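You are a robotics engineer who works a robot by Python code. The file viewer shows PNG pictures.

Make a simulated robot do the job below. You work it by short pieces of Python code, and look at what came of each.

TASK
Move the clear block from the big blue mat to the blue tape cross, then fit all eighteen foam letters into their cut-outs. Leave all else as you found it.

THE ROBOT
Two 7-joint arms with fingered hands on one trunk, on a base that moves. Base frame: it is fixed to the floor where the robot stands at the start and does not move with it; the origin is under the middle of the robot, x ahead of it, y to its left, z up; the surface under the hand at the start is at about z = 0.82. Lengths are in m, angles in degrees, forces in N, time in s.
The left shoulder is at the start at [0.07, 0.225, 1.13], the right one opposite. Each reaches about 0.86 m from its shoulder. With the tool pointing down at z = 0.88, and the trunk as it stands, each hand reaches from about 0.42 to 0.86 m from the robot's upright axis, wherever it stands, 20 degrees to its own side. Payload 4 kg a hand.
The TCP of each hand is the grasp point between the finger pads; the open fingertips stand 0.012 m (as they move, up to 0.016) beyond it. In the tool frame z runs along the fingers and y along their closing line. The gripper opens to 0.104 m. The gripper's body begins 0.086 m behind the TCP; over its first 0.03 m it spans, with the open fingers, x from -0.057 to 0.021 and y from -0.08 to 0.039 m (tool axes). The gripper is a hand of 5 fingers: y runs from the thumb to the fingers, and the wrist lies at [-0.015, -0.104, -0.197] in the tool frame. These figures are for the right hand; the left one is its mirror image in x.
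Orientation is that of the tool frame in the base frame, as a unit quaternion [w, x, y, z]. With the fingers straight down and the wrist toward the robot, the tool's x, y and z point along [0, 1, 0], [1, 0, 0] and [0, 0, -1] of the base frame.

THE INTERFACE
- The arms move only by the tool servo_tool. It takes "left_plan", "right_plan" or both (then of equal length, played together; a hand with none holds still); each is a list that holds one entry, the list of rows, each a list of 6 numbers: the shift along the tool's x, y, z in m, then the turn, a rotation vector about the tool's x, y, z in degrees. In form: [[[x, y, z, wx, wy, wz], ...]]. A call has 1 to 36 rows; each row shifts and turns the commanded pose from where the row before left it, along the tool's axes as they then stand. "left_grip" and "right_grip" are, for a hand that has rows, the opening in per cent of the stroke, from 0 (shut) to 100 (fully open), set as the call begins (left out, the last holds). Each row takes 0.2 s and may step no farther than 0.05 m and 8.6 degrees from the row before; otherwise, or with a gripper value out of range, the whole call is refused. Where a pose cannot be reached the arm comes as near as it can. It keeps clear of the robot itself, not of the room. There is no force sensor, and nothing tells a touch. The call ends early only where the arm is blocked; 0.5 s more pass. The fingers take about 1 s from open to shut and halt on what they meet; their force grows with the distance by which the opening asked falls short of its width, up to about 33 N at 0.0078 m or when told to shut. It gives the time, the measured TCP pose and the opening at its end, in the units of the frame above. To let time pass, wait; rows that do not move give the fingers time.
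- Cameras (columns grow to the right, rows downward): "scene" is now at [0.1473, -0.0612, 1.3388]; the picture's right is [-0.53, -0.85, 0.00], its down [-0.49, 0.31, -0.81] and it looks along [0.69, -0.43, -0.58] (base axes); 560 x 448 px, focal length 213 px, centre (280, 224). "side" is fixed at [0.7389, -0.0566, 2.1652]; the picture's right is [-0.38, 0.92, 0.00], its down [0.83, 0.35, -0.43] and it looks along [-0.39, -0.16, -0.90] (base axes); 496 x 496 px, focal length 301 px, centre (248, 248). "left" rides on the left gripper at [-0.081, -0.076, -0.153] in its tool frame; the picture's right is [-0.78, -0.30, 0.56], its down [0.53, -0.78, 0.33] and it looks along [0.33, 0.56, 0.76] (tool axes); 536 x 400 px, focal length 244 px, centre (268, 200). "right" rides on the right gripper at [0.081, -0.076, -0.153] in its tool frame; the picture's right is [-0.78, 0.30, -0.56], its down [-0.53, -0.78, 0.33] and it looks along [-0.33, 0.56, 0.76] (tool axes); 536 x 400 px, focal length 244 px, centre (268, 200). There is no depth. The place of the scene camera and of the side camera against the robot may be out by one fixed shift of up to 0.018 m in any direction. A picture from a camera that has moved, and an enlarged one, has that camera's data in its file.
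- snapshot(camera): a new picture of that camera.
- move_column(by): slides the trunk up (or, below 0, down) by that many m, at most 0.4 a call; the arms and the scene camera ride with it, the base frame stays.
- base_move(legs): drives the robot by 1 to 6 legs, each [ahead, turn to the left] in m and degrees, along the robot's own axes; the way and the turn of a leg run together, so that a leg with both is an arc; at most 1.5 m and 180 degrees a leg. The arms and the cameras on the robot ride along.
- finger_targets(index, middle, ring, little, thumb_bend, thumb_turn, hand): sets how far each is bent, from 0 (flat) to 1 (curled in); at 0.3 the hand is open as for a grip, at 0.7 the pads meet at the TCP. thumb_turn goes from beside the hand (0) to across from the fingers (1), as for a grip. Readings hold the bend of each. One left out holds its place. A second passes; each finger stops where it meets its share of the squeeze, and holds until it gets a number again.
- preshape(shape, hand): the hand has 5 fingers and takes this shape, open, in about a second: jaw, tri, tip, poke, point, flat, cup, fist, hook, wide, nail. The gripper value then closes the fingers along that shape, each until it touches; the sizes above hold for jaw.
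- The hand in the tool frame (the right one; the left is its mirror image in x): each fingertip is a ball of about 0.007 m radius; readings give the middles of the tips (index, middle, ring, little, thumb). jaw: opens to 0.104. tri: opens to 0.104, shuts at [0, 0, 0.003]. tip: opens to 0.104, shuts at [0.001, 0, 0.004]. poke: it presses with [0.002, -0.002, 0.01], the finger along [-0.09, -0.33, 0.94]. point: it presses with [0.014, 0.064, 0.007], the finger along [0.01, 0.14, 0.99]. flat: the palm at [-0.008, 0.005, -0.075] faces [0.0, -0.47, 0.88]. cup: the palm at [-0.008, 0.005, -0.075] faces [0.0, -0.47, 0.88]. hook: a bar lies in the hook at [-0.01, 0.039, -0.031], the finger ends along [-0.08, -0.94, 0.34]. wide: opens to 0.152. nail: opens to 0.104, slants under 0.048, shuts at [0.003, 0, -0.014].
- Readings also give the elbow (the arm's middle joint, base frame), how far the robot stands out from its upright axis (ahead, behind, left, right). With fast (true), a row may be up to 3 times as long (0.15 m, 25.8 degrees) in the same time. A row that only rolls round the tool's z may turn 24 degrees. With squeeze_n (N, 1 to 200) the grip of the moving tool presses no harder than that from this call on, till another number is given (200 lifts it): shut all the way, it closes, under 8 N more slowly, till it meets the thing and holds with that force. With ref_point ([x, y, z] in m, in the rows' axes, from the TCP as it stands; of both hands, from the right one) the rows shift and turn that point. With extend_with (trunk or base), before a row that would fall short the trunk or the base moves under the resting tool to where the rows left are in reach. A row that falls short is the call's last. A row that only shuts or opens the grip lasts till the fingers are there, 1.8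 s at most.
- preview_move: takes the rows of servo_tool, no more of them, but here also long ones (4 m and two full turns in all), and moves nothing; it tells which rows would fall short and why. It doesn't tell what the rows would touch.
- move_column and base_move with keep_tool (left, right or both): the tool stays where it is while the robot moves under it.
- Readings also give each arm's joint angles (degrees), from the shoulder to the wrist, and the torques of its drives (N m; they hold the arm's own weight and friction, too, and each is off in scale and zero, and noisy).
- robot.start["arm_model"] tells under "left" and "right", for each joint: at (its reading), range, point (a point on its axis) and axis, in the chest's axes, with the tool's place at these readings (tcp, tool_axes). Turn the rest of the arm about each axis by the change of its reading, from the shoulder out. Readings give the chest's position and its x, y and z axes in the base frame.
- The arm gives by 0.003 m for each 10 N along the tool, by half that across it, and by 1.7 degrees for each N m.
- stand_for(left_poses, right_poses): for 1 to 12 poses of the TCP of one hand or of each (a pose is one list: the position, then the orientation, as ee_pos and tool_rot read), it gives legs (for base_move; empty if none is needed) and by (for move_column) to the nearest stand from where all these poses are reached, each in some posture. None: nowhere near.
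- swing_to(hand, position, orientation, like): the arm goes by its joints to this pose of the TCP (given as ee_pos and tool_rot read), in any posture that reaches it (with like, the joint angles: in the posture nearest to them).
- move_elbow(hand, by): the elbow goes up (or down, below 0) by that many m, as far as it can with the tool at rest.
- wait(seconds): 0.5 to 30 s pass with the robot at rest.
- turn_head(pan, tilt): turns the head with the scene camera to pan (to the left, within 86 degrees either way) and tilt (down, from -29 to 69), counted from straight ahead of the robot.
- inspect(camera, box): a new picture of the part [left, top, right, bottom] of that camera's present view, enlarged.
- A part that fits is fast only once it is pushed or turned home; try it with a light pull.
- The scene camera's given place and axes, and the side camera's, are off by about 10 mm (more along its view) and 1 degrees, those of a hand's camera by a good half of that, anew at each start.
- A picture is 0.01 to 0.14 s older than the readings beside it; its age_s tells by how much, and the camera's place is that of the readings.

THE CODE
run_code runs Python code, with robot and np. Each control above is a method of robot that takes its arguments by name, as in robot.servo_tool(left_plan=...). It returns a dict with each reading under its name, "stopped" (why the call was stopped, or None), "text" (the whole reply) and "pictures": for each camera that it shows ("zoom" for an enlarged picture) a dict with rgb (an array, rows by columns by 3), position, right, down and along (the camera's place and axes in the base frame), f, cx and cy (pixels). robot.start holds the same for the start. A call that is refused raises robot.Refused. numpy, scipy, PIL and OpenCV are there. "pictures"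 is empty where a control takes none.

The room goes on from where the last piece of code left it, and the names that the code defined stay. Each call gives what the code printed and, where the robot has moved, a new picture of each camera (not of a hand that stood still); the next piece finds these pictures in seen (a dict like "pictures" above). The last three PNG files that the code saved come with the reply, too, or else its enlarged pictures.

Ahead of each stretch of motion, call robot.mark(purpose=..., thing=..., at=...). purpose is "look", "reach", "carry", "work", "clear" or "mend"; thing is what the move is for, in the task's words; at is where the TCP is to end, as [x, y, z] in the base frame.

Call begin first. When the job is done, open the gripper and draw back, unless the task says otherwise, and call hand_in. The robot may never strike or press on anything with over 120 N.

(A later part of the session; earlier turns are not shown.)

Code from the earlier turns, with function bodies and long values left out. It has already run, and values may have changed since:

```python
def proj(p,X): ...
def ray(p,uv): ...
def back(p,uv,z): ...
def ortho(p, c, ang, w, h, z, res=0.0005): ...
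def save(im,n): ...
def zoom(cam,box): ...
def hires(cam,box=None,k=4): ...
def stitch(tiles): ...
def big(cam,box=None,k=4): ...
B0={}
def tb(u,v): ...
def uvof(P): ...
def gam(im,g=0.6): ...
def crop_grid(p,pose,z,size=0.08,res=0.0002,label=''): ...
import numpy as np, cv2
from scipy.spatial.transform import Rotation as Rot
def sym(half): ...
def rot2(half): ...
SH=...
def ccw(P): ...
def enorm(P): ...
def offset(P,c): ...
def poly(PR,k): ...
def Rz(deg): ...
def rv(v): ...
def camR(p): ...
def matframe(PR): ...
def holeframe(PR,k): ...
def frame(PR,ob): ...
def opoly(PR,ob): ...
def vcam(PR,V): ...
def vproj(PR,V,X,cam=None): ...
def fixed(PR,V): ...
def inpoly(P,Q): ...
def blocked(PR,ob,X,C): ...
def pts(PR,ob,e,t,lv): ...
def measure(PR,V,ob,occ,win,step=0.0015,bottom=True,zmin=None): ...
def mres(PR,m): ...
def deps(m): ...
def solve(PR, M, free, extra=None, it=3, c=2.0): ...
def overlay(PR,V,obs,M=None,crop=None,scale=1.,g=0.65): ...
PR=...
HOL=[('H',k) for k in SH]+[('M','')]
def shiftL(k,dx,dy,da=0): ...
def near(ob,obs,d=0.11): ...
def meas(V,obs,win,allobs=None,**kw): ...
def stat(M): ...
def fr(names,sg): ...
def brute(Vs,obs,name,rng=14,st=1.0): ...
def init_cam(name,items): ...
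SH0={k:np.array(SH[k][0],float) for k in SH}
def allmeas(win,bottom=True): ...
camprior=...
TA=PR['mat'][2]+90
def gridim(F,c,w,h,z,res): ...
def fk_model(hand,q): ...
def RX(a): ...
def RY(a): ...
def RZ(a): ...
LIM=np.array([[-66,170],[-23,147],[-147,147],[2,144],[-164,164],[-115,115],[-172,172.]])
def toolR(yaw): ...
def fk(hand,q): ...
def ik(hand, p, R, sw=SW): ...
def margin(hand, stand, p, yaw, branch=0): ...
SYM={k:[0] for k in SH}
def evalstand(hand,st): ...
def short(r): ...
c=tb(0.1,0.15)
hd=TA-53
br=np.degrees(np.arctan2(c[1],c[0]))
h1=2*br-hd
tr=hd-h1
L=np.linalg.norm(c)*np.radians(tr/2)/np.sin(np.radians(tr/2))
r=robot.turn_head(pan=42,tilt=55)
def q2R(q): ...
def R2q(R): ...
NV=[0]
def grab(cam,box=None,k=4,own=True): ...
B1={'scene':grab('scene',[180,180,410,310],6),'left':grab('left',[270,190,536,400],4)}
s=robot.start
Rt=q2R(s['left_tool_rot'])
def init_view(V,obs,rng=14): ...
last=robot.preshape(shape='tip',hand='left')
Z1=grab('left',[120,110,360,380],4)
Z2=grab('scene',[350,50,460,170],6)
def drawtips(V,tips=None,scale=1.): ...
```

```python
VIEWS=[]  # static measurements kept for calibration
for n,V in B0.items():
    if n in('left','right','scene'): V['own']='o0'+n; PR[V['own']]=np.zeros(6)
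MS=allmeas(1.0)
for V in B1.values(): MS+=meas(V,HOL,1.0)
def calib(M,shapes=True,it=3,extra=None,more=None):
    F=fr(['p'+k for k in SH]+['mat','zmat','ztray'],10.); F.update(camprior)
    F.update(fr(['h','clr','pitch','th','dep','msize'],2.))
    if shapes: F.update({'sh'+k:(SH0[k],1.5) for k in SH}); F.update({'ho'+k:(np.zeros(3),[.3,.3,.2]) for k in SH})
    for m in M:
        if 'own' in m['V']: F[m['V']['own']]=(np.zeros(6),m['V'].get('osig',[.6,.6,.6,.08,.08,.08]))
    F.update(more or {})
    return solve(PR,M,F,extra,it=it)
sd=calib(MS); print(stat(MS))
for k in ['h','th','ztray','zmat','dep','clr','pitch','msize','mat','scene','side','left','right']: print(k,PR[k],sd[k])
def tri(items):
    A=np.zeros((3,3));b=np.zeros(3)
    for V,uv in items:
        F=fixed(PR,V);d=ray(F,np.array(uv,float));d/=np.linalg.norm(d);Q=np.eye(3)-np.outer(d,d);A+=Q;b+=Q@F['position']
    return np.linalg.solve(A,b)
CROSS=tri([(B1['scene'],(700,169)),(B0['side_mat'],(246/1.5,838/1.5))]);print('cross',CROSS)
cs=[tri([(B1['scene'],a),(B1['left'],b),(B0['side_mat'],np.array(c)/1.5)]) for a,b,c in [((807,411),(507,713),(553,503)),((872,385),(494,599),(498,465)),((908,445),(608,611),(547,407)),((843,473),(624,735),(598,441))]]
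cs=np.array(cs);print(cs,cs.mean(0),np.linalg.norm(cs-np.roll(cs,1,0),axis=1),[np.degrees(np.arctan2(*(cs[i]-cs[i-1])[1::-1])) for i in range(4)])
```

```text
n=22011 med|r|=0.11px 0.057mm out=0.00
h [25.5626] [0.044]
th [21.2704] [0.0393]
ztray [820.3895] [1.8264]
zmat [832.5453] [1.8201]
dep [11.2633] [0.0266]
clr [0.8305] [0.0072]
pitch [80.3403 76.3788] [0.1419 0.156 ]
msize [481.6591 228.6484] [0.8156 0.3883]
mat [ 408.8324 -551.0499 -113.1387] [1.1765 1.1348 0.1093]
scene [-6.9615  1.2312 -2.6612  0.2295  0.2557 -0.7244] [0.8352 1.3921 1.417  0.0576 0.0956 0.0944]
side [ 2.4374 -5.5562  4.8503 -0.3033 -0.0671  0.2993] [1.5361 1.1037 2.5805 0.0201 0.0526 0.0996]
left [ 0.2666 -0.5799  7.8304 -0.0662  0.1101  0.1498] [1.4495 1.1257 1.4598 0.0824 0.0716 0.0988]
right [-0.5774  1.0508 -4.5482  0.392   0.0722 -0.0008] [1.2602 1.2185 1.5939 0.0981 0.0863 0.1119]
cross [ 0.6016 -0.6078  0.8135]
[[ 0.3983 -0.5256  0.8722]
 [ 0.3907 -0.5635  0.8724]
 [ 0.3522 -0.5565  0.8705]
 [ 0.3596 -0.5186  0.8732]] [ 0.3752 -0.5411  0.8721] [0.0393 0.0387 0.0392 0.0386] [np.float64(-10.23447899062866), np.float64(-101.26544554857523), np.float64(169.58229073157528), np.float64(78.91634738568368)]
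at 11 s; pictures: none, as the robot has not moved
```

```python
src3=r'''
def yawof(R): return np.degrees(np.arctan2(R[1,1],R[0,1]))
def wrap(a): return (a+180)%360-180
def chest(): return np.array(last['chest position']),np.array(last['chest axes']).T
def shoulder():
    c,Rc=chest(); return c+Rc@[0.07,0.225,0]
def rows_from(p,R,poses):
    rows=[]
    for P,Q in poses:
        rows.append([float(x) for x in np.r_[R.T@(P-p),np.degrees(Rot.from_matrix(R.T@Q).as_rotvec())]]); p,R=P,Q
    return rows
def sstep(x): x=np.clip(x,0,1); return x*x*(3-2*x)
def transfer(p0,y0,p1,y1,zc,up=0.02,down=0.02,vmax=0.046,wmax=8.0,polar=0.7,v0=0.012,v1=0.008):
    # rise straight by up, arc over at zc, come down straight by down; y1 is taken as given (no wrapping)
    S=shoulder()[:2]; a=p0[:2]-S;b=p1[:2]-S
    a0=np.arctan2(a[1],a[0]);a1=a0+np.radians(wrap(np.degrees(np.arctan2(b[1],b[0])-a0)));r0,r1=np.linalg.norm(a),np.linalg.norm(b)
    def xy(h):
        an=a0+(a1-a0)*h; r=r0+(r1-r0)*h
        return polar*(S+np.stack([np.cos(an),np.sin(an)],-1)*r[:,None])+(1-polar)*(p0[:2]+h[:,None]*(p1[:2]-p0[:2]))
    za,zb=p0[2]+up,p1[2]+down; Lh=max(np.linalg.norm(p1[:2]-p0[:2]),abs(y1-y0)*0.003,1e-3)
    h=sstep(np.linspace(0,1,800)); 
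    if zc is None: z=za+(zb-za)*np.linspace(0,1,800)
    else:
        f=min(0.5,0.14/Lh); e=lambda x:np.sqrt(np.clip(1-(1-np.clip(x,0,1))**2,0,1))
        z=np.where(h<0.5,za+(zc-za)*e(h/f),zb+(zc-zb)*e((1-h)/f))
    z=np.r_[np.linspace(p0[2],za,40),z,np.linspace(zb,p1[2],40)]; h=np.r_[np.zeros(40),h,np.ones(40)]
    P=np.column_stack([xy(h),z]);Y=y0+(y1-y0)*h
    d=np.linalg.norm(np.diff(P,axis=0),axis=1); dy=np.abs(np.diff(Y)); m=np.maximum(d,dy/wmax*vmax); s=np.r_[0,np.cumsum(m)]; sm=(s[1:]+s[:-1])/2
    acc=0.012; v=np.minimum(vmax,np.minimum(np.sqrt(v0**2+2*acc*sm),np.sqrt(v1**2+2*acc*(s[-1]-sm))))
    T=np.r_[0,np.cumsum(m/v+1e-9)]; n=int(np.ceil(T[-1])); tt=np.arange(1,n+1)*T[-1]/n
    return [(np.array([np.interp(t,T,P[:,i]) for i in range(3)]),toolR(np.interp(t,T,Y))) for t in tt]
def line(p0,R0,p1,R1,n):
    w=Rot.from_matrix(R1@R0.T).as_rotvec()
    return [(p0+(p1-p0)*s,Rot.from_rotvec(w*s).as_matrix()@R0) for s in np.arange(1,n+1)/n]
def pathmargin(poses,dz=0.):
    c,Rc=chest(); c=c+[0,0,dz]; P=np.array([(p-c)@Rc for p,R in poses]); R=np.array([Rc.T@R for p,R in poses])
    q,E,ok,W=ik('left',P,R); q=q[...,0,:]; m=np.minimum(q-LIM[:,0],LIM[:,1]-q); m[...,3]=np.minimum(q[...,3]-22,144-q[...,3]); m=m.min(-1)
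    m=np.where(ok[:,None]&(E[...,2]+c[2]>0.97)&(np.hypot(E[...,0],E[...,1])>0.26),m,-60)
    best=m[0].copy(); k=np.arange(m.shape[1]); nb=np.abs(k[:,None]-k[None])<=1
    for i in range(1,len(m)):
        jump=np.abs(q[i][:,None]-q[i-1][None]).max(-1)<60
        best=np.minimum(m[i],np.where(nb&jump,best[None],-90).max(1))
    return best.max(),m.max(1)
def run(poses,grip=None,p=None,R=None,**kw):
    global last,CMD
    if p is None: p,R=CMD
    rows=rows_from(p,R,poses)
    for i in range(0,len(rows),36):
        a=dict(left_plan=[rows[i:i+36]],**kw)
        if grip is not None and i==0: a['left_grip']=float(grip)
        last=robot.servo_tool(**a)
        if last['stopped']: break
    CMD=poses[-1]; e=np.array(last['left_ee_pos'])-CMD[0]; w=np.degrees(Rot.from_matrix(q2R(last['left_tool_rot'])@CMD[1].T).as_rotvec())
    print('t=%.1f rows=%d stopped=%s err mm'%(last['time'],len(rows),last['stopped']),(e*1e3).round(1),'deg',w.round(2),'w=%.1f'%(last['left_width']*1e3),'q',last['left_joint angles'],'chest z',last['chest position'][2])
    if last['stopped']: CMD=(np.array(last['left_ee_pos']),q2R(last['left_tool_rot'])); print(last['text'])
    return last['stopped'] is None
def preview(poses):
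    r=robot.preview_move(left_plan=[rows_from(*CMD,poses)[:36]]); return r['text']
'''
open('mot.py','w').write(src3); exec(src3)
CMD=(np.array([0.3961,-0.6545,1.2175]),toolR(-76.1))
BLK=np.array([cs[:,0].mean(),cs[:,1].mean(),cs[:,2].mean()]); yb=-101.0
ps=transfer(CMD[0],-76.1,np.r_[BLK[:2],0.915],yb,None,up=0,down=0.03)
print(len(ps),pathmargin(ps)); print(preview(ps))
```

```text
10 (np.float64(15.483811045886085), array([33.5132, 30.7779, 26.4447, 21.7358, 17.9412, 15.637 , 15.4838, 17.4629, 19.9163, 21.3994]))
every row is in reach
left fingertips at the last pose, as now bent (base frame): [[0.363, -0.597, 0.913], [0.384, -0.539, 0.962], [0.4, -0.538, 0.97], [0.411, -0.54, 0.977], [0.386, -0.482, 0.913]]
at 13 s; pictures: scene, side
```

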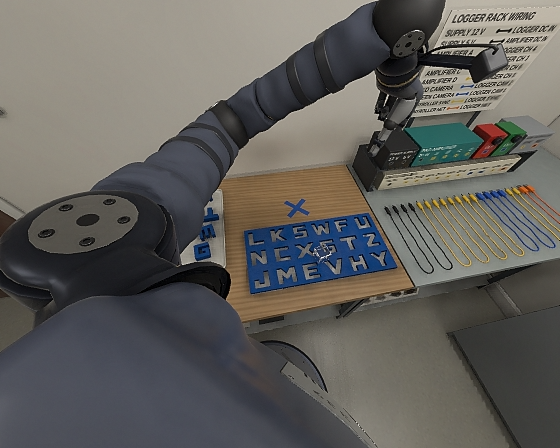

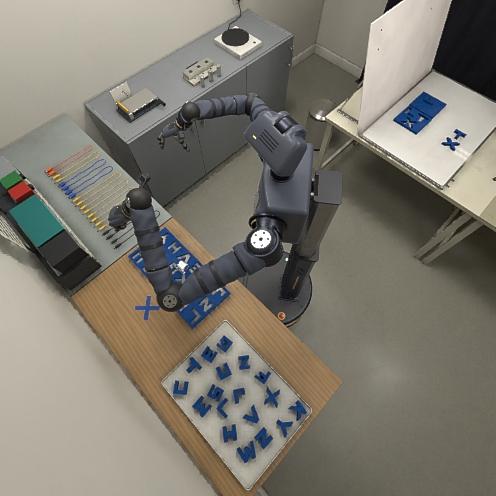

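```python
robot.mark(purpose='reach',thing='clear block',at=[float(BLK[0]),float(BLK[1]),0.862])
run(ps,grip=62); print(last['left_fingertips'])
V=grab('left',[150,60,536,400],3); 
for win in [3,2,1.5,1]:
    M=meas(V,HOL,win,bottom=win<2.5); solve(PR,M,{V['own']:(np.zeros(6),[10,10,10,1,1,1])})
print(stat(M),PR[V['own']]); MS+=M; V_blk=V
save(drawtips(V),'a.png')
```

```text
t=15.3 rows=10 stopped=None err mm [ 0.9  1.  -2.2] deg [ 0.11 -0.01  0.1 ] w=66.3 q [30.6, 55.4, -59.0, 122.4, 30.2, -58.4, 40.7] chest z 1.301
[[-0.0009, 0.0388, 0.004], [0.0091, -0.0048, -0.0474], [0.0247, -0.0082, -0.055], [0.0368, -0.0091, -0.0617], [-0.0002, -0.0401, 0.0025]]
n=2125 med|r|=0.19px 0.071mm out=0.00 [ 1.2572  0.7197 -1.0696 -0.0264  0.0106  0.0252]
at 15 s; pictures: scene, left, side, a.png
```

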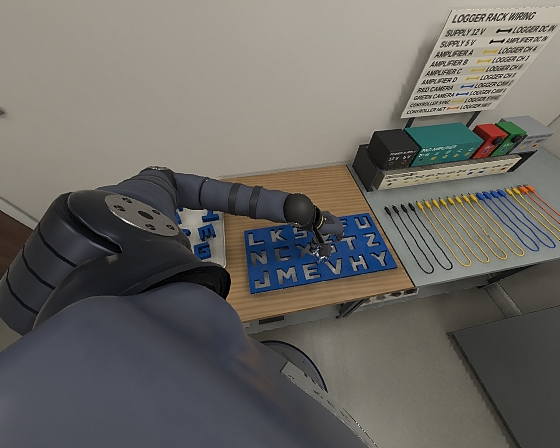

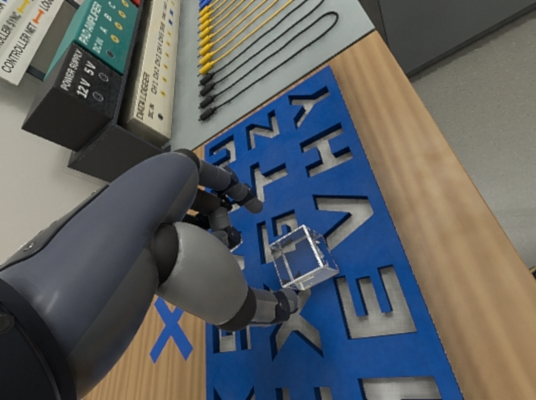

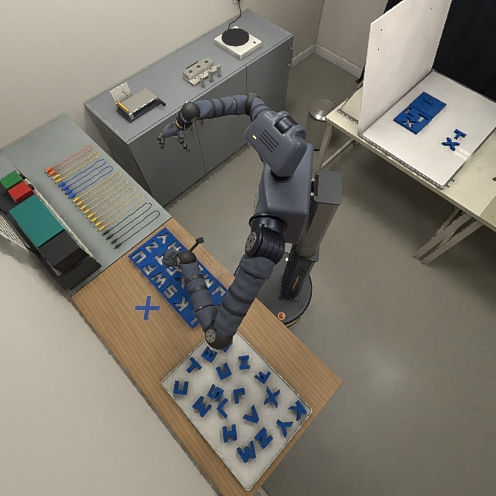

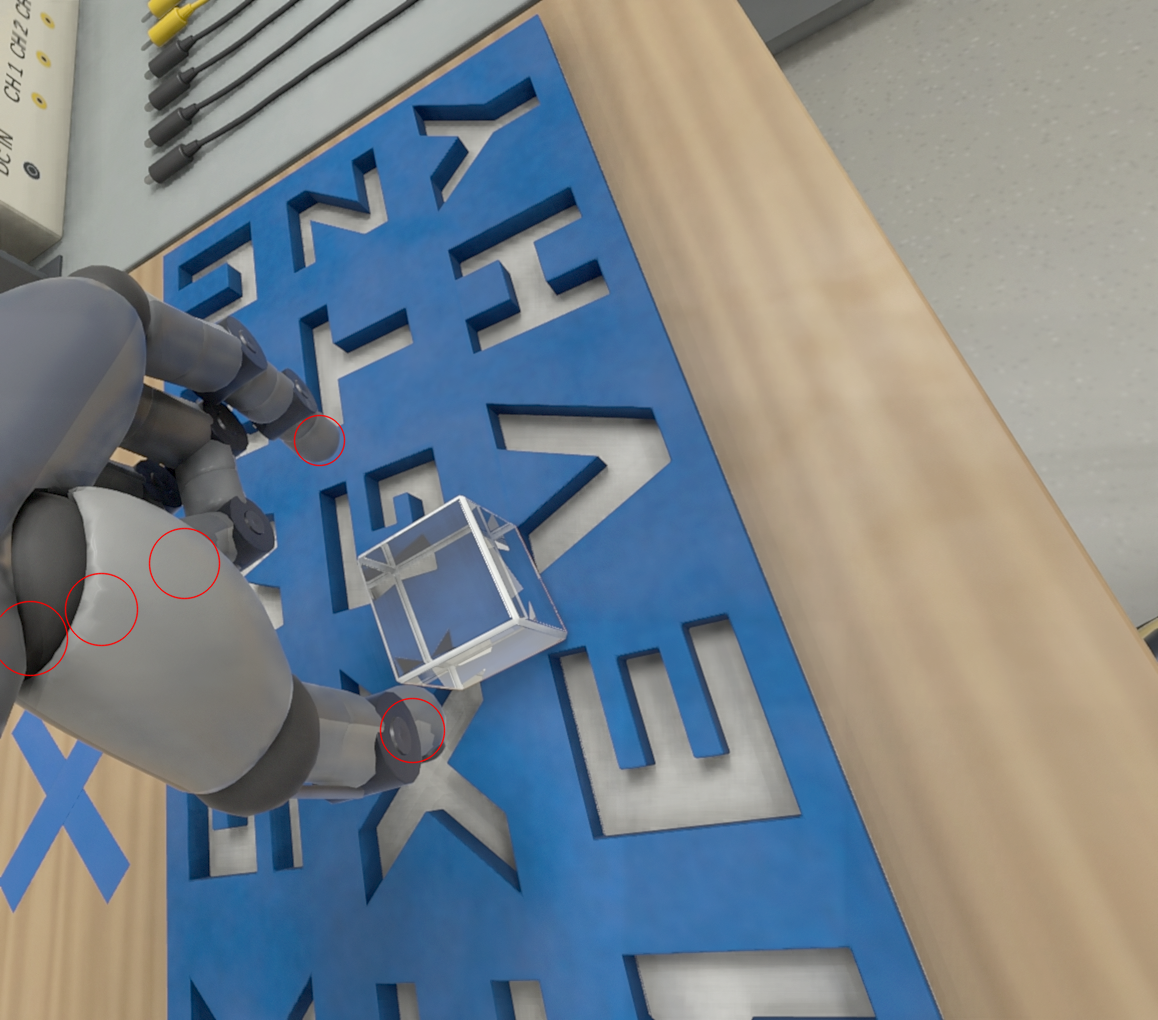

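```python
sd=calib(MS)
for k in ['h','ztray','zmat','mat','scene','left']: print(k,PR[k],sd[k])
cs=np.array([tri([(B1['scene'],a),(V_blk,d),(B1['left'],b)]) for a,b,d in [((807,411),(507,713),(402,687)),((872,385),(494,599),(359,558)),((908,445),(608,611),(461,497)),((843,473),(624,735),(518,621))]])
BLK=cs.mean(0);print(cs,BLK)
for a,b in [((700,169),(63,818))]: print(tri([(B1['scene'],a),(V_blk,b),(B0['side_mat'],(246/1.5,838/1.5))]))
print(tri([(B1['scene'],(667,227)),(V_blk,(108,902))]),tri([(B1['scene'],(642,214)),(V_blk,(108,902))]),tri([(B1['scene'],(667,227)),(V_blk,(130,866))]))
CROSS=tri([(B1['scene'],(700,169)),(V_blk,(63,818)),(B0['side_mat'],(246/1.5,838/1.5))])
g=np.r_[BLK[:2],0.862]
robot.mark(purpose='reach',thing='clear block',at=g.tolist())
run([(CMD[0]+(g-CMD[0])*s,toolR(yb)) for s in (0.25,0.6,0.87,1)])
run([CMD],grip=0,squeeze_n=12); print(last['left_fingertips'])
```

```text
h [25.5173] [0.0375]
ztray [821.047] [1.7836]
zmat [833.1948] [1.7785]
mat [ 408.1351 -550.1835 -113.1125] [0.9592 0.8608 0.1021]
scene [-6.8875  1.5764 -3.0028  0.2189  0.2406 -0.7445] [0.6658 1.3492 1.3727 0.0575 0.0917 0.0904]
left [ 0.6522  0.3991  7.3583 -0.0792  0.1037  0.118 ] [1.2349 0.9031 1.3964 0.0723 0.061  0.0889]
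[[ 0.398  -0.5238  0.8711]
 [ 0.3901 -0.5629  0.8725]
 [ 0.3519 -0.5559  0.8714]
 [ 0.3592 -0.5168  0.8718]] [ 0.3748 -0.5399  0.8717]
[ 0.6005 -0.6011  0.8193]
[ 0.5506 -0.54    0.8511] [ 0.5901 -0.5521  0.8151] [ 0.5707 -0.5576  0.8179]
t=16.6 rows=4 stopped=None err mm [-1.2  0.8  0.3] deg [ 0.11 -0.01  0.1 ] w=66.3 q [26.9, 53.1, -62.0, 115.9, 24.0, -51.8, 41.8] chest z 1.3012
t=18.7 rows=1 stopped=None err mm [-0.6  0.6 -0.7] deg [ 0.1  -0.12  0.1 ] w=32.1 q [26.8, 53.0, -62.0, 115.8, 23.9, -51.8, 41.7] chest z 1.3012
[[0.0011, 0.0235, 0.0037], [0.0091, -0.0043, -0.0518], [0.0247, -0.0079, -0.0597], [0.0362, -0.0071, -0.0662], [0.0, -0.0265, 0.003]]
at 19 s; pictures: scene, left, side
```

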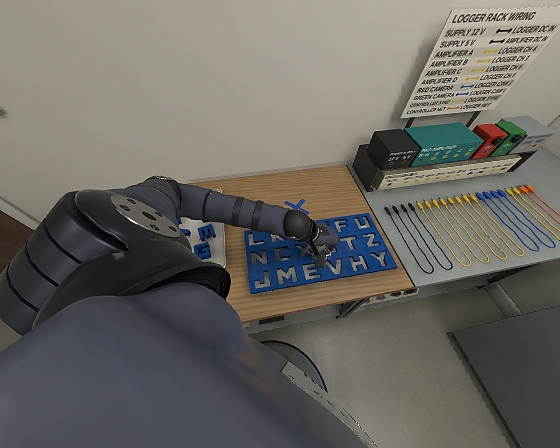

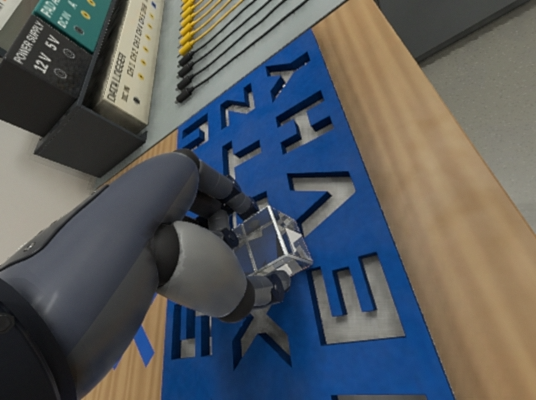

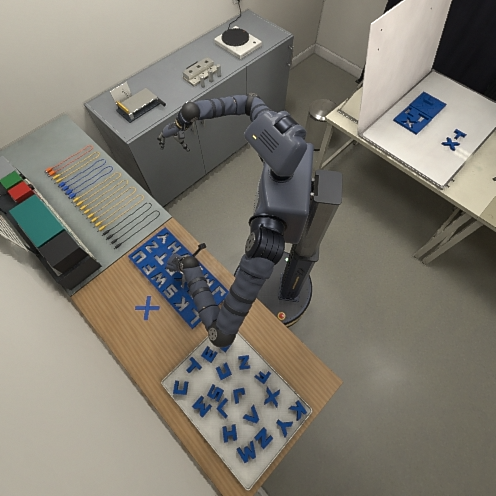

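```python
print(last['text'])
V=grab('left',[150,60,536,400],4)
for win in [3,2,1.5,1]:
    M=meas(V,HOL,win,bottom=win<2.5); solve(PR,M,{V['own']:(np.zeros(6),[10,10,10,1,1,1])})
print(stat(M),PR[V['own']]); MS+=M; V_blk2=V
save(drawtips(V)[400:1100,100:900],'a.png')
Z2=grab('scene',[275,190,365,265],6)
for win in [3,2,1.5,1]:
    M=meas(Z2,HOL,win,bottom=win<2.5); solve(PR,M,{Z2['own']:(np.zeros(6),[10,10,10,1,1,1])})
print(stat(M),PR[Z2['own']])
save(drawtips(Z2,scale=2),'b.png')
# table height from the tape cross: match blue masks between views
def bluemask(im):
    I=im.astype('f4');return np.clip(((I[...,2]-I[...,0])/(I[...,2]+I[...,0]+8)+0.3)/0.7,0,1)
for z in [0.814,0.816,0.818,0.82,0.822]:
    out=[]
    for V_ in [B0['scene'],B1['scene'],B0['side_mat']]:
        m=bluemask(ortho(fixed(PR,V_),CROSS,TA,0.11,0.11,z,0.0002))>0.5; yy,xx=np.nonzero(m); out.append((round((xx.mean()-274.5)*0.2,1),round(-(yy.mean()-274.5)*0.2,1)))
    print(z,out)
```

```text
time: 18.7
left_ee_pos: [0.3742, -0.5393, 0.8613]
left_tool_rot: [-0.001, 0.996, -0.095, 0.001]
left_width: 0.0321
left_shape: tip
left_bend: [0.57, 0.96, 0.98, 0.99, 0.56, 1.0]
left_fingertips: [[0.0011, 0.0235, 0.0037], [0.0091, -0.0043, -0.0518], [0.0247, -0.0079, -0.0597], [0.0362, -0.0071, -0.0662], [0.0, -0.0265, 0.003]]
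left_joint angles: [26.8, 53.0, -62.0, 115.8, 23.9, -51.8, 41.7]
left_joint torques: [9.83, 6.18, 6.22, 4.92, -0.39, 0.71, 0.04]
left_elbow: [0.6029, -0.2031, 1.1161]
right_ee_pos: [-0.0578, -0.7414, 1.1153]
right_tool_rot: [0.001, 0.993, 0.122, 0.0]
right_width: 0.1036
right_shape: jaw
right_bend: [0.3, 0.3, 0.3, 0.3, 0.3, 0.97]
right_fingertips: [[0.0054, 0.0583, 0.0029], [-0.011, 0.0597, 0.0033], [-0.0281, 0.0595, 0.0004], [-0.0428, 0.0569, -0.0191], [0.0, -0.0591, 0.002]]
right_joint angles: [53.1, 61.0, -42.2, 116.6, -125.5, 83.6, -136.6]
right_joint torques: [10.59, 5.11, 6.69, 1.37, -0.61, -0.58, 0.3]
right_elbow: [-0.3401, -0.483, 1.2102]
left joints allow a turn about the tool's z of: [210.0, -110.0]
trunk travel left (down, up): [-0.796, 0.144]
robot x, y, heading: [0.0997, -0.1512, -76.1]
stands out: [0.612, 0.27, 0.554, 0.587]
chest position: [0.0987, -0.1514, 1.3012]
chest axes: [[0.2398, -0.9708, -0.0002], [0.9708, 0.2398, 0.0], [0.0, -0.0002, 1.0]]
head pan, tilt: [42.1, 55.0]
n=1956 med|r|=0.23px 0.055mm out=0.01 [ 1.4897  1.7113 -0.9679 -0.0113  0.0023 -0.0264]
n=1215 med|r|=0.08px 0.045mm out=0.00 [ 0.06   -0.0384 -0.2099  0.012   0.0579 -0.0019]
0.814 [(np.float64(4.9), np.float64(3.8)), (np.float64(5.2), np.float64(3.8)), (np.float64(5.6), np.float64(1.9))]
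0.816 [(np.float64(3.9), np.float64(1.6)), (np.float64(4.6), np.float64(2.2)), (np.float64(4.8), np.float64(1.7))]
0.818 [(np.float64(3.1), np.float64(-0.4)), (np.float64(4.1), np.float64(0.6)), (np.float64(4.0), np.float64(1.6))]
0.82 [(np.float64(2.2), np.float64(-2.4)), (np.float64(3.6), np.float64(-1.0)), (np.float64(3.1), np.float64(1.4))]
0.822 [(np.float64(1.6), np.float64(-4.1)), (np.float64(3.1), np.float64(-2.5)), (np.float64(2.3), np.float64(1.3))]
at 19 s; pictures: a.png, b.png
```

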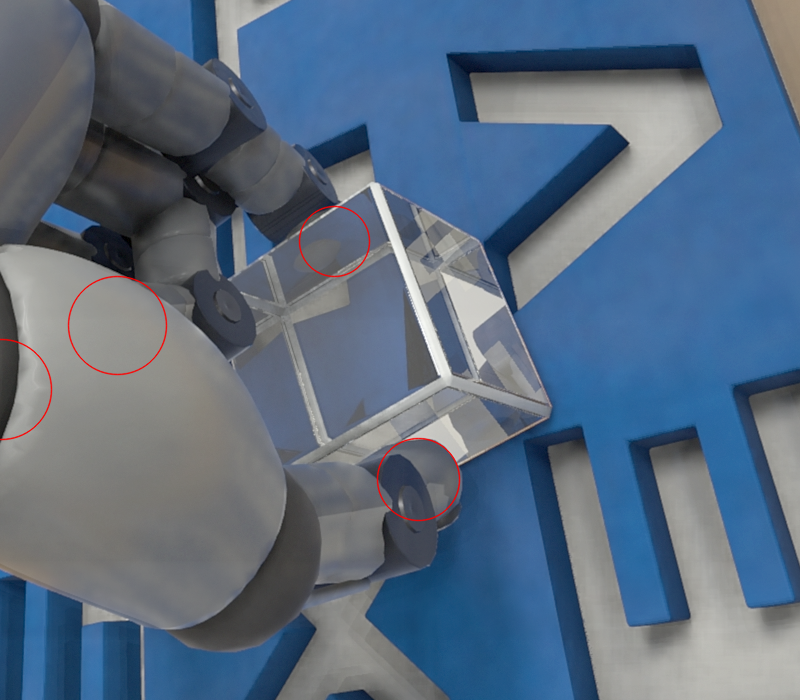

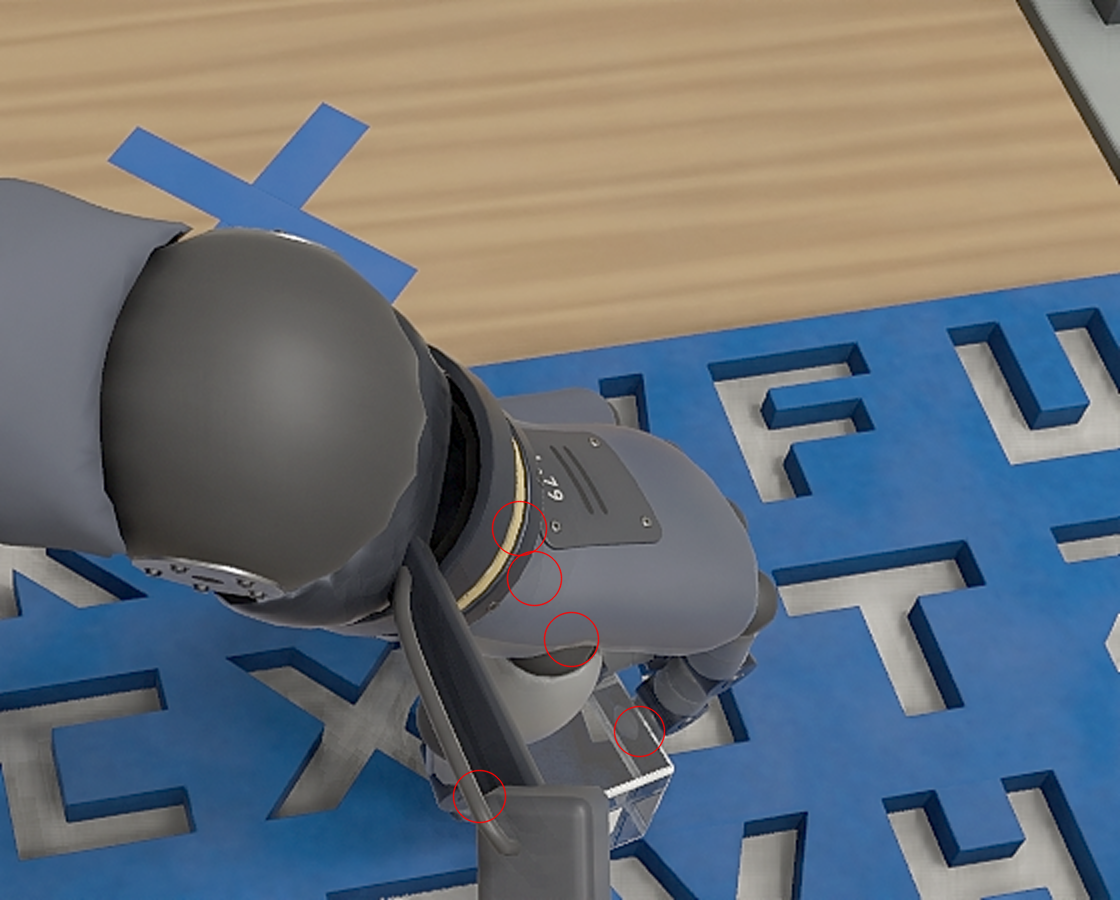

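```python
CROSS=np.r_[CROSS[:2]+tb(0.0043,0.0016),0.8168]; print(CROSS)
def pdist(P,Q):
    Q=np.asarray(Q)[...,None,:];A=P;B=np.roll(P,-1,0);d=B-A;t=(((Q-A)*d).sum(-1)/(d*d).sum(-1)).clip(0,1)
    D=np.linalg.norm(Q-A-t[...,None]*d,axis=-1).min(-1); return np.where(inpoly(P,Q[...,0,:]),-D,D)
# pinch lines: (direction 0 = along up, 90 = across, offset mm, penalty)
GR={'W':[(0,0,0)],'V':[(0,0,0)],'Y':[(0,0,0)],'X':[(0,0,0),(90,0,0)],'K':[(90,0,0)],'M':[(90,1,0)],'N':[(90,0,0)],'H':[(90,0,0)],'U':[(90,-3,0)],
'C':[(0,-3,0)],'E':[(0,-3,0),(90,0,4)],'G':[(0,-1,0),(90,-7,0)],'S':[(0,0,0),(90,0,6)],'Z':[(0,0,0)],'T':[(0,0,1),(90,0,2)],'L':[(0,-18.5,4),(90,-3,2)],'J':[(0,15.3,4),(90,-8,0)],'F':[(0,2,0),(0,-16.8,4),(90,-0.7,4)]}
def pinch(k,a,off):
    P=poly(PR,k); d=np.array([-np.sin(np.radians(a)),np.cos(np.radians(a))]); o=np.array([off,0.] if a%180==0 else [0.,off])*1e-3
    s=np.arange(-0.05,0.05,0.0001); D=pdist(P,o+s[:,None]*d); i=np.nonzero(D<0.007)[0]
    return o+s[i[0]]*d,o+s[i[-1]]*d,d   # thumb, index
Fs=fixed(PR,B0['side_tray']);Fc=fixed(PR,B0['scene'])
ims=[ortho(F,tb(-0.215,0.755),TA,0.54,0.40,0.833) for F in (Fs,Fc)]
save((ims[0]//2+ims[1]//2),'a.png')
def worldpoly(k):
    R,o=frame(PR,('L',k)); return poly(PR,k)@R[:2,:2].T+o[:2]
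CAND=[]
for k in GR:
    for a0,off,pen in GR[k]:
        for f in (0,180):
            th_,ix,d=pinch(k,a0+f,off); R,o=frame(PR,('L',k))
            B=np.array([th_-d*0.004,th_,ix,ix+d*0.004])@R[:2,:2].T+o[:2]
            cl={j:round(float(pdist(worldpoly(j),B).min()*1e3-7),1) for j in SH if j!=k}; cl={j:v for j,v in cl.items() if v<6}
            U=uvof(B); rim=min(U[:,0].min()+0.465,0.035-U[:,0].max(),U[:,1].min()-0.575,0.932-U[:,1].max())*1e3-7
            mid=(th_+ix)/2; pp=R@np.r_[mid,0]+o; yp=PR['p'+k][2]+90+a0+f
            for s_ in SYM[k]:
                Rh,oh=holeframe(PR,k); pq=Rh@Rz(s_)@np.r_[mid,0]+oh+[0,0,0.01]; yq=PR['mat'][2]+90+a0+f+s_
                y0=wrap(yp)
                for y1 in (y0+wrap(yq-y0),y0+wrap(yq-y0)-360*np.sign(wrap(yq-y0))):
                    m,mm=pathmargin(transfer(pp,y0,pq,y1,0.91))
                    if m>3: CAND.append(dict(k=k,a=a0+f,off=off,s=s_,pen=pen,cl=cl,rim=rim,pp=pp,pq=pq,y0=y0,y1=y1,m=m,mid=mid,span=np.linalg.norm(th_-ix),m0=mm[0],m1=mm[-1]))
for c in CAND: print(c['k'],c['a'],c['off'],c['s'],'y0 %.0f y1 %.0f margin %.0f (%.0f %.0f) span %.0f rim %.0f'%(c['y0'],c['y1'],c['m'],c['m0'],c['m1'],c['span']*1e3,c['rim']),c['cl'])
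```

```text
[ 0.6003 -0.6057  0.8168]
W 180 0 0 y0 46 y1 -203 margin 20 (36 20) span 47 rim 51 {}
V 180 0 0 y0 69 y1 -203 margin 27 (35 49) span 41 rim 108 {}
Y 0 0 0 y0 79 y1 -23 margin 16 (37 22) span 52 rim 19 {}
X 0 0 0 y0 100 y1 -23 margin 6 (19 25) span 38 rim 57 {}
X 0 0 180 y0 100 y1 -203 margin 18 (19 46) span 38 rim 57 {}
X 180 0 0 y0 -80 y1 -203 margin 19 (23 46) span 38 rim 57 {}
X 180 0 180 y0 -80 y1 -23 margin 14 (23 25) span 38 rim 57 {}
X 90 0 0 y0 -170 y1 -293 margin 6 (8 11) span 41 rim 48 {}
X 90 0 180 y0 -170 y1 -113 margin 7 (8 33) span 41 rim 48 {}
X 270 0 0 y0 10 y1 -113 margin 20 (30 33) span 41 rim 48 {}
X 270 0 180 y0 10 y1 -293 margin 11 (30 11) span 41 rim 48 {}
K 270 0 0 y0 -31 y1 -113 margin 30 (33 37) span 42 rim -4 {}
M 270 1 0 y0 -110 y1 -113 margin 9 (9 17) span 71 rim 52 {}
N 90 0 0 y0 66 y1 -293 margin 18 (43 18) span 63 rim 30 {}
N 90 0 180 y0 66 y1 -113 margin 15 (43 23) span 63 rim 30 {}
H 270 0 0 y0 -58 y1 -113 margin 21 (21 48) span 63 rim 42 {}
U 270 -3 0 y0 139 y1 247 margin 7 (7 35) span 63 rim 108 {}
C 0 -3 0 y0 -73 y1 -23 margin 13 (49 21) span 65 rim 13 {}
C 180 -3 0 y0 107 y1 -203 margin 12 (12 50) span 65 rim 13 {}
E 0 -3 0 y0 -100 y1 -23 margin 9 (34 15) span 65 rim 18 {}
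E 180 -3 0 y0 80 y1 -203 margin 3 (3 50) span 65 rim 18 {}
E 90 0 0 y0 -10 y1 -293 margin 17 (23 23) span 57 rim 46 {}
E 270 0 0 y0 170 y1 247 margin 19 (33 24) span 57 rim 46 {}
G 0 -1 0 y0 -15 y1 -23 margin 8 (13 28) span 65 rim 29 {'E': 2.4}
G 180 -1 0 y0 165 y1 157 margin 19 (20 43) span 65 rim 29 {'E': 2.4}
G 270 -7 0 y0 -105 y1 -113 margin 25 (29 42) span 62 rim 32 {}
S 0 0 0 y0 85 y1 -23 margin 19 (20 32) span 65 rim 113 {'L': -1.3}
S 0 0 180 y0 85 y1 -203 margin 17 (20 40) span 65 rim 113 {'L': -1.3}
S 180 0 0 y0 -95 y1 -203 margin 30 (33 40) span 65 rim 113 {'L': -1.3}
S 180 0 180 y0 -95 y1 -23 margin 25 (33 32) span 65 rim 113 {'L': -1.3}
S 90 0 180 y0 175 y1 247 margin 11 (11 44) span 60 rim 92 {'M': 3.6}
S 270 0 0 y0 -5 y1 -113 margin 31 (39 44) span 60 rim 92 {'M': 3.6}
Z 0 0 0 y0 29 y1 -23 margin 13 (18 28) span 65 rim 35 {}
Z 180 0 180 y0 -151 y1 -23 margin 15 (16 28) span 65 rim 35 {}
T 0 0 0 y0 159 y1 337 margin 19 (19 32) span 65 rim 40 {}
T 180 0 0 y0 -21 y1 -203 margin 14 (36 14) span 65 rim 40 {}
T 270 0 0 y0 69 y1 -113 margin 15 (15 56) span 30 rim 22 {}
L 180 -18.5 0 y0 -19 y1 -203 margin 31 (42 43) span 65 rim 80 {}
L 90 -3 0 y0 -109 y1 -293 margin 5 (23 5) span 28 rim 112 {'S': -6.9}
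L 270 -3 0 y0 71 y1 -113 margin 21 (25 35) span 28 rim 112 {'S': -6.9}
J 180 15.3 0 y0 -146 y1 -203 margin 16 (20 32) span 65 rim 149 {}
J 270 -8 0 y0 -56 y1 -113 margin 6 (37 13) span 59 rim 124 {}
F 0 2 0 y0 -14 y1 -23 margin 17 (23 37) span 46 rim 21 {}
F 0 -16.8 0 y0 -14 y1 -23 margin 16 (25 37) span 65 rim -1 {}
F 270 -0.7 0 y0 -104 y1 -113 margin 19 (19 55) span 55 rim 31 {}
at 19 s; pictures: a.png
```

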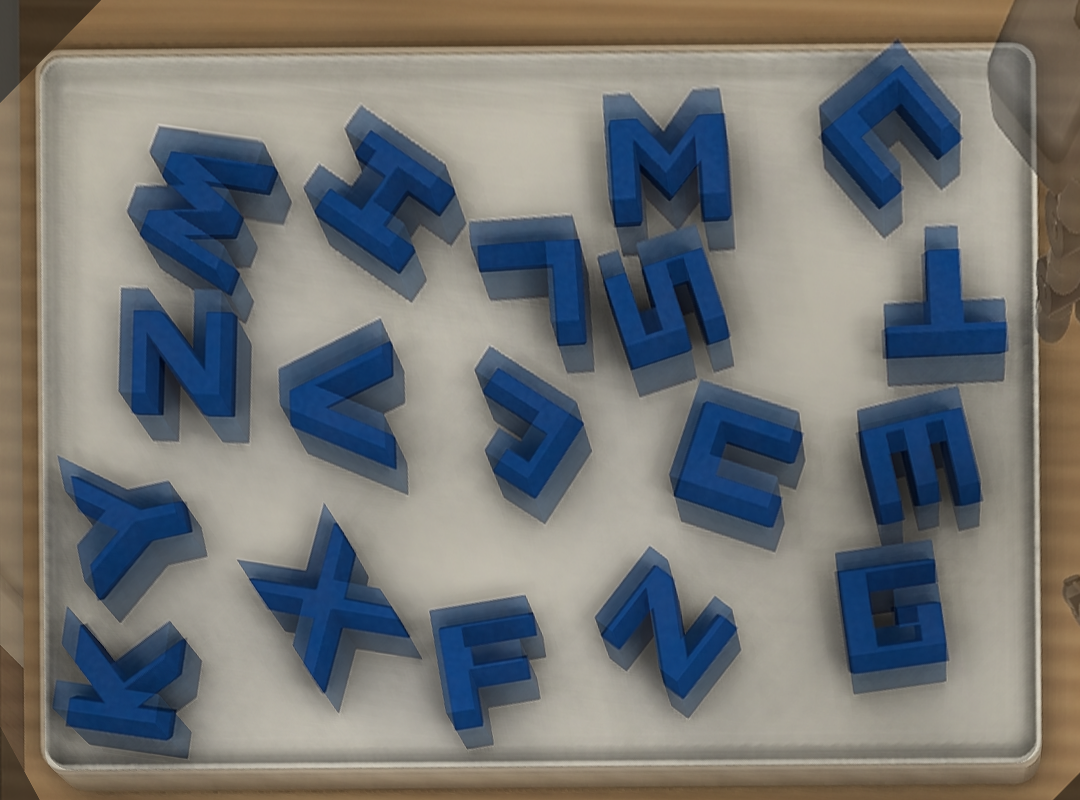

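```python
zs=0.862-(PR['zmat'][0]*1e-3-0.8168)
tgt=np.r_[CROSS[:2],zs]
robot.mark(purpose='carry',thing='clear block',at=tgt.tolist())
ps=transfer(CMD[0],yb,tgt+[0,0,0.006],yb,0.905,up=0.015,down=0.02)
print(len(ps),pathmargin(ps)[0],preview(ps)[:60])
run(ps); print(last['left_fingertips'])
V=grab('left',[100,60,536,400],3)
for win in [3,2,1.5,1]:
    M=meas(V,HOL,win,bottom=win<2.5); solve(PR,M,{V['own']:(np.zeros(6),[10,10,10,1,1,1])})
print(stat(M),PR[V['own']]); MS+=M; V_blk3=V
save(drawtips(V),'a.png')
```

```text
9 25.743903611218173 every row is in reach
left fingertips at the last pose, as n
t=21.1 rows=9 stopped=None err mm [-1.8 -1.9  0.5] deg [ 0.11 -0.01  0.1 ] w=31.9 q [38.1, 59.1, -59.7, 79.0, 76.9, -33.4, -13.4] chest z 1.3012
[[-0.0013, 0.0237, 0.0038], [0.0089, -0.0028, -0.0578], [0.0252, -0.0035, -0.0657], [0.0368, -0.0053, -0.0713], [0.0, -0.0265, 0.003]]
n=650 med|r|=0.28px 0.061mm out=0.00 [ 0.9626  1.2811 -1.035  -0.0263  0.0802 -0.1134]
at 21 s; pictures: scene, left, side, a.png
```

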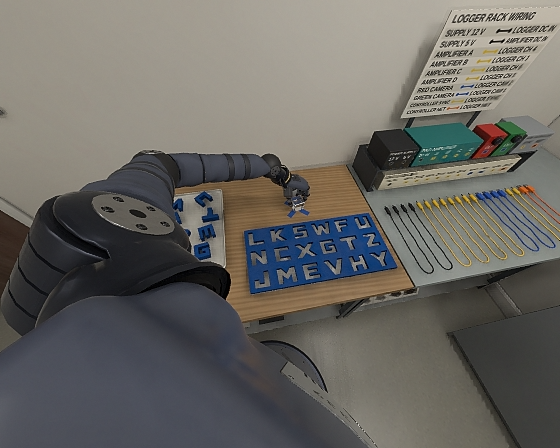

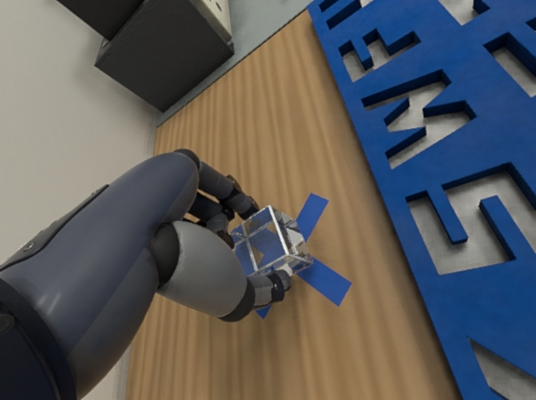

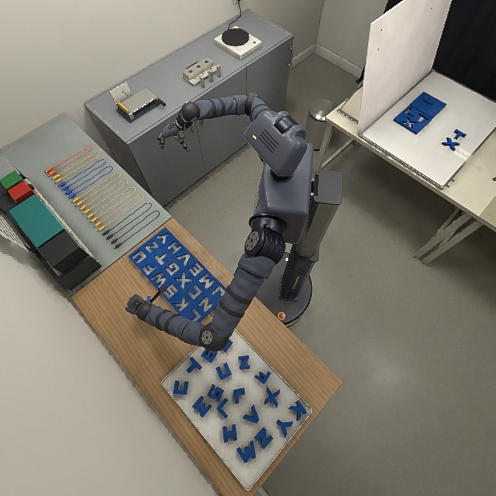

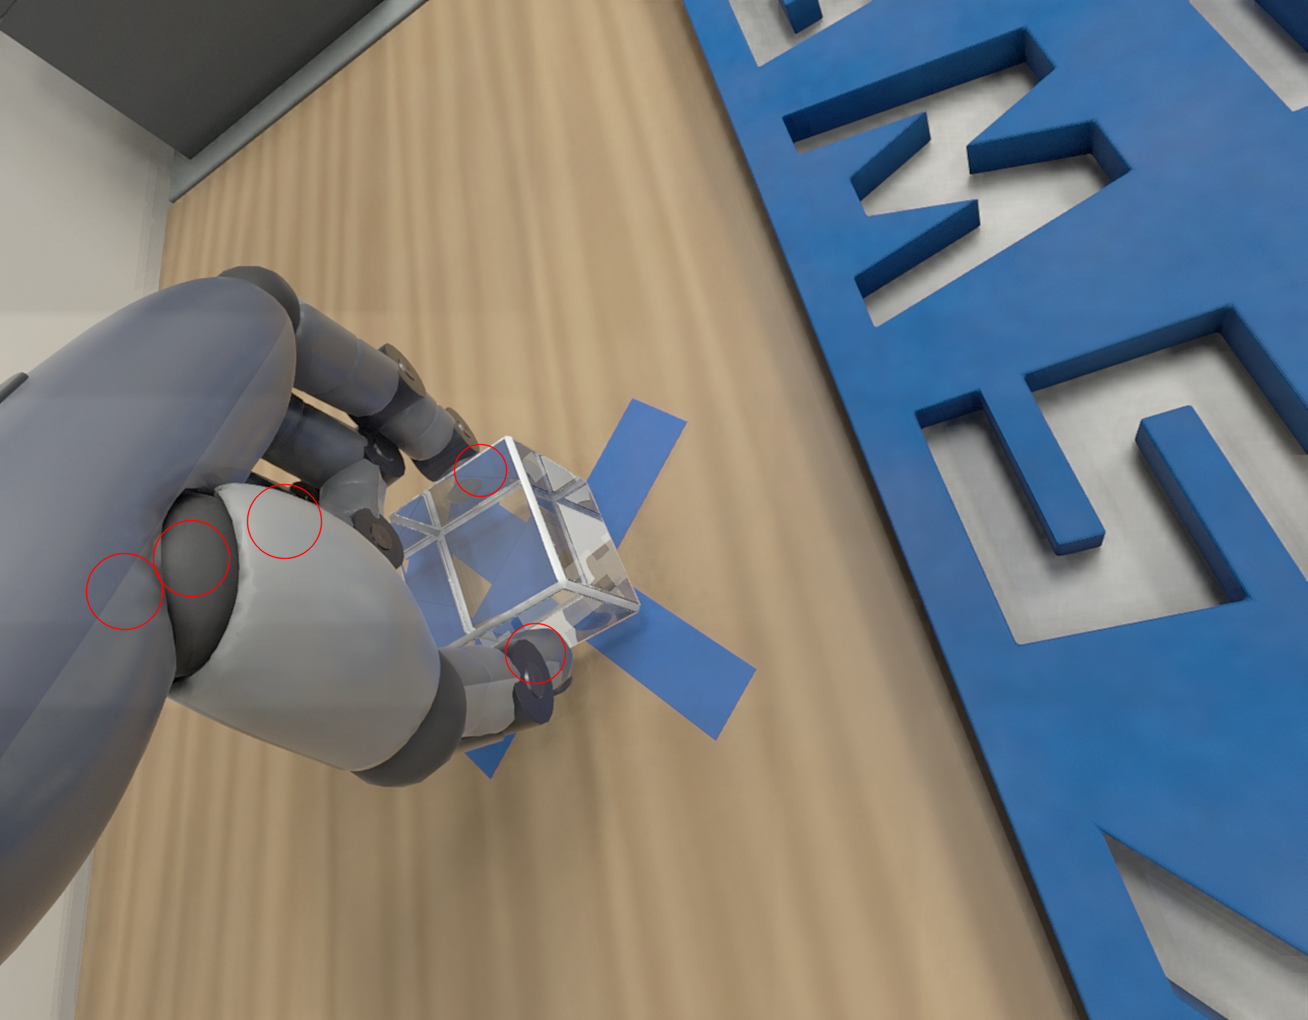

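```python
def fitview(V,obs,wins=(3,2,1.5,1),sig=[10,10,10,1,1,1],allobs=None):
    for win in wins:
        M=meas(V,obs,win,allobs=allobs,bottom=win<2.5); solve(PR,M,{V['own']:(np.zeros(6),sig)})
    return M
V=grab('scene',[235,180,405,300],6); M=fitview(V,HOL); MS+=M; print(stat(M),PR[V['own']])
sd=calib(MS)
for k in ['h','ztray','zmat','mat','scene','left','clr']: print(k,PR[k],sd[k])
print([PR[v['own']].round(2) for v in (V_blk,V_blk2,V_blk3,B1['left'],B0['left'])])
F=fixed(PR,V_blk3)
zt=PR['zmat'][0]*1e-3-0.0164
cr=back(F,np.array([(633,399),(687,422),(756,669),(716,740),(490,778)]),zt)
print(cr)
for z in (0.006,):
    top=back(F,np.array([(509,437),(389,513),(563,587),(640,607)]),zt+0.04+z); print(top,(top[1]+top[2])/2)
save(overlay(PR,V,[],crop=[250,50,500,280],scale=3),'a.png')
```

```text
n=3880 med|r|=0.09px 0.051mm out=0.00 [-0.4403  0.0467 -0.5055 -0.0014  0.0147  0.0045]
h [25.4649] [0.0296]
ztray [821.4347] [1.6415]
zmat [833.5779] [1.6375]
mat [ 406.8574 -549.8413 -113.1423] [0.7259 0.6497 0.0833]
scene [-6.364   2.4578 -2.8583  0.2082  0.2639 -0.7241] [0.5694 1.1843 1.3224 0.0473 0.0726 0.0765]
left [ 1.7051  1.0733  6.9188 -0.0246  0.1365  0.147 ] [1.0706 0.7615 1.2956 0.0583 0.0476 0.0722]
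clr [0.8274] [0.006]
[array([-0.17, -0.64,  0.02, -0.01,  0.  ,  0.04]), array([ 0.85,  0.77, -0.37,  0.  , -0.02, -0.  ]), array([-0.13,  0.36, -0.49, -0.02,  0.05, -0.07]), array([-0.13, -0.53,  0.15,  0.01,  0.01, -0.04]), array([ 0.14, -0.17,  0.52,  0.03,  0.03,  0.07])]
[[ 0.5514 -0.6349  0.8172]
 [ 0.5443 -0.6177  0.8172]
 [ 0.5698 -0.5578  0.8172]
 [ 0.5872 -0.551   0.8172]
 [ 0.6458 -0.5763  0.8172]]
[[ 0.5751 -0.6207  0.8632]
 [ 0.6129 -0.6293  0.8632]
 [ 0.5831 -0.5826  0.8632]
 [ 0.5718 -0.569   0.8632]] [ 0.598  -0.606   0.8632]
at 21 s; pictures: a.png
```

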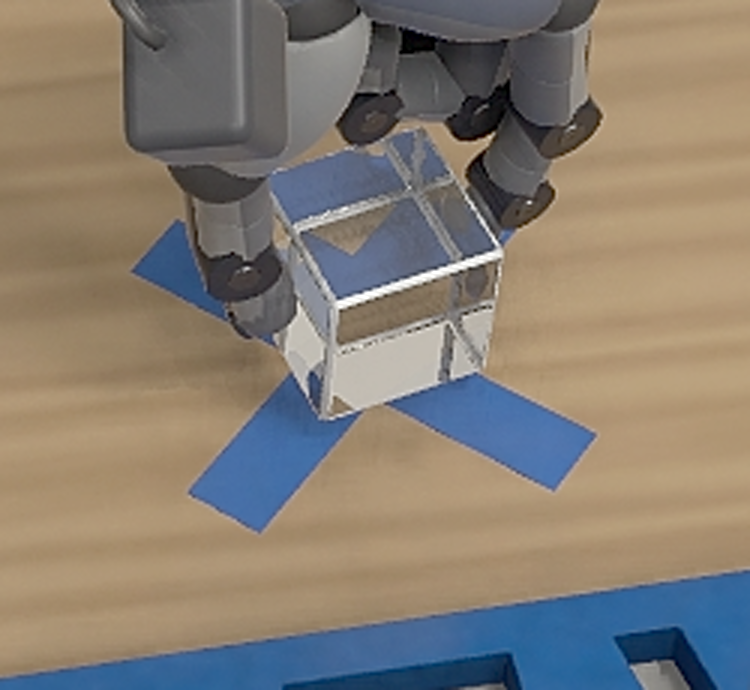

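```python
HV=[B1['left'],V_blk,V_blk2,V_blk3]
def nominal():
    global NT,NR
    NT=np.mean([(V['position']-V['tool'][0])@V['tool'][1] for V in HV],0)
    NR=Rot.from_matrix(np.array([V['tool'][1].T@camR(V) for V in HV])).mean().as_matrix()
nominal(); print(NT,NR.T,[((V['position']-V['tool'][0])@V['tool'][1]*1e3).round(2) for V in HV])
def toolvis(V):
    R,t=vcam(PR,V); c=PR['left']; Rc=NR@rv(c[3:6]); tc=NT+NR@c[:3]*1e-3
    Rt=R@Rc.T; return t-Rt@tc,Rt
def dpose(A,B): return ((A[0]-B[0])*1e3).round(2),np.degrees(Rot.from_matrix(A[1]@B[1].T).as_rotvec()).round(2)
print(dpose(toolvis(V_blk3),CMD),dpose(toolvis(V_blk2),(g,toolR(yb))))
def gripfor(d): return float(np.clip((d*1e3-15)/1.03,0,100))
robot.mark(purpose='carry',thing='clear block',at=tgt.tolist())
run(line(*CMD,tgt+[0,0,-0.0003],CMD[1],2))
robot.mark(purpose='clear',thing='clear block',at=(tgt+[0,0,0.04]).tolist())
run([CMD],grip=gripfor(0.072)); print(last['left_fingertips'])
def cand(k,a,off=None,s=0):
    return [c for c in CAND if c['k']==k and c['a']==a and c['s']==s and (off is None or c['off']==off)][0]
TIPZ=0.0037; DEPTH=0.0045
def pickpose(c):
    R,o=frame(PR,('L',c['k'])); y=c['y0']+wrap(PR['p'+c['k']][2]+90+c['a']-c['y0']); Rt=toolR(y)
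    return R@np.r_[c['mid'],0]+o+[0,0,-DEPTH+TIPZ]+Rt@[0,0.001,0],y
cur=cand('G',270); pp,yp=pickpose(cur)
robot.mark(purpose='reach',thing='foam letter G',at=pp.tolist())
ps=transfer(CMD[0],yb,pp+[0,0,0.03],yp,0.915,up=0.03,down=0.01)
print(len(ps),pathmargin(ps)[0],preview(ps)[:30])
run(ps,grip=gripfor(cur['span']+0.010)); print(last['left_fingertips'])
```

```text
[-0.0815 -0.0766 -0.1529] [[-0.7772 -0.2938  0.5564]
 [ 0.5329 -0.7775  0.3339]
 [ 0.3345  0.556   0.7609]] [array([ -81.33,  -76.82, -152.98]), array([ -82.21,  -75.93, -153.93]), array([ -81.44,  -75.64, -152.78]), array([ -80.86,  -77.92, -151.93])]
(array([-1.03, -0.69, -0.73]), array([-0.03, -0.02,  0.11])) (array([ 0.11,  0.43, -1.21]), array([ 0.1 , -0.11,  0.14]))
t=21.9 rows=2 stopped=None err mm [-0.8 -0.1 -0.5] deg [ 0.11 -0.01  0.1 ] w=31.9 q [37.7, 58.6, -59.7, 78.3, 77.0, -33.0, -13.9] chest z 1.3012
t=23.4 rows=1 stopped=None err mm [-1.4 -0.1  0.3] deg [ 0.1  -0.12  0.1 ] w=59.9 q [37.7, 58.6, -59.7, 78.3, 77.0, -33.0, -13.9] chest z 1.3012
[[0.0004, 0.0359, 0.0036], [0.009, -0.0045, -0.0476], [0.0244, -0.0073, -0.0554], [0.0362, -0.0075, -0.0618], [0.0001, -0.0364, 0.0029]]
13 27.620876553508573 every row is in reach
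left fin
t=26.6 rows=13 stopped=None err mm [-1.  -0.5  0.2] deg [-0.24 -0.08 -0.02] w=60.0 q [80.1, 120.8, -135.8, 112.0, 143.6, -18.2, -98.4] chest z 1.3029
[[0.0004, 0.0359, 0.0036], [0.009, -0.0045, -0.0476], [0.0244, -0.0073, -0.0554], [0.0362, -0.0075, -0.0618], [0.0001, -0.0364, 0.0029]]
at 27 s; pictures: scene, left, side
```

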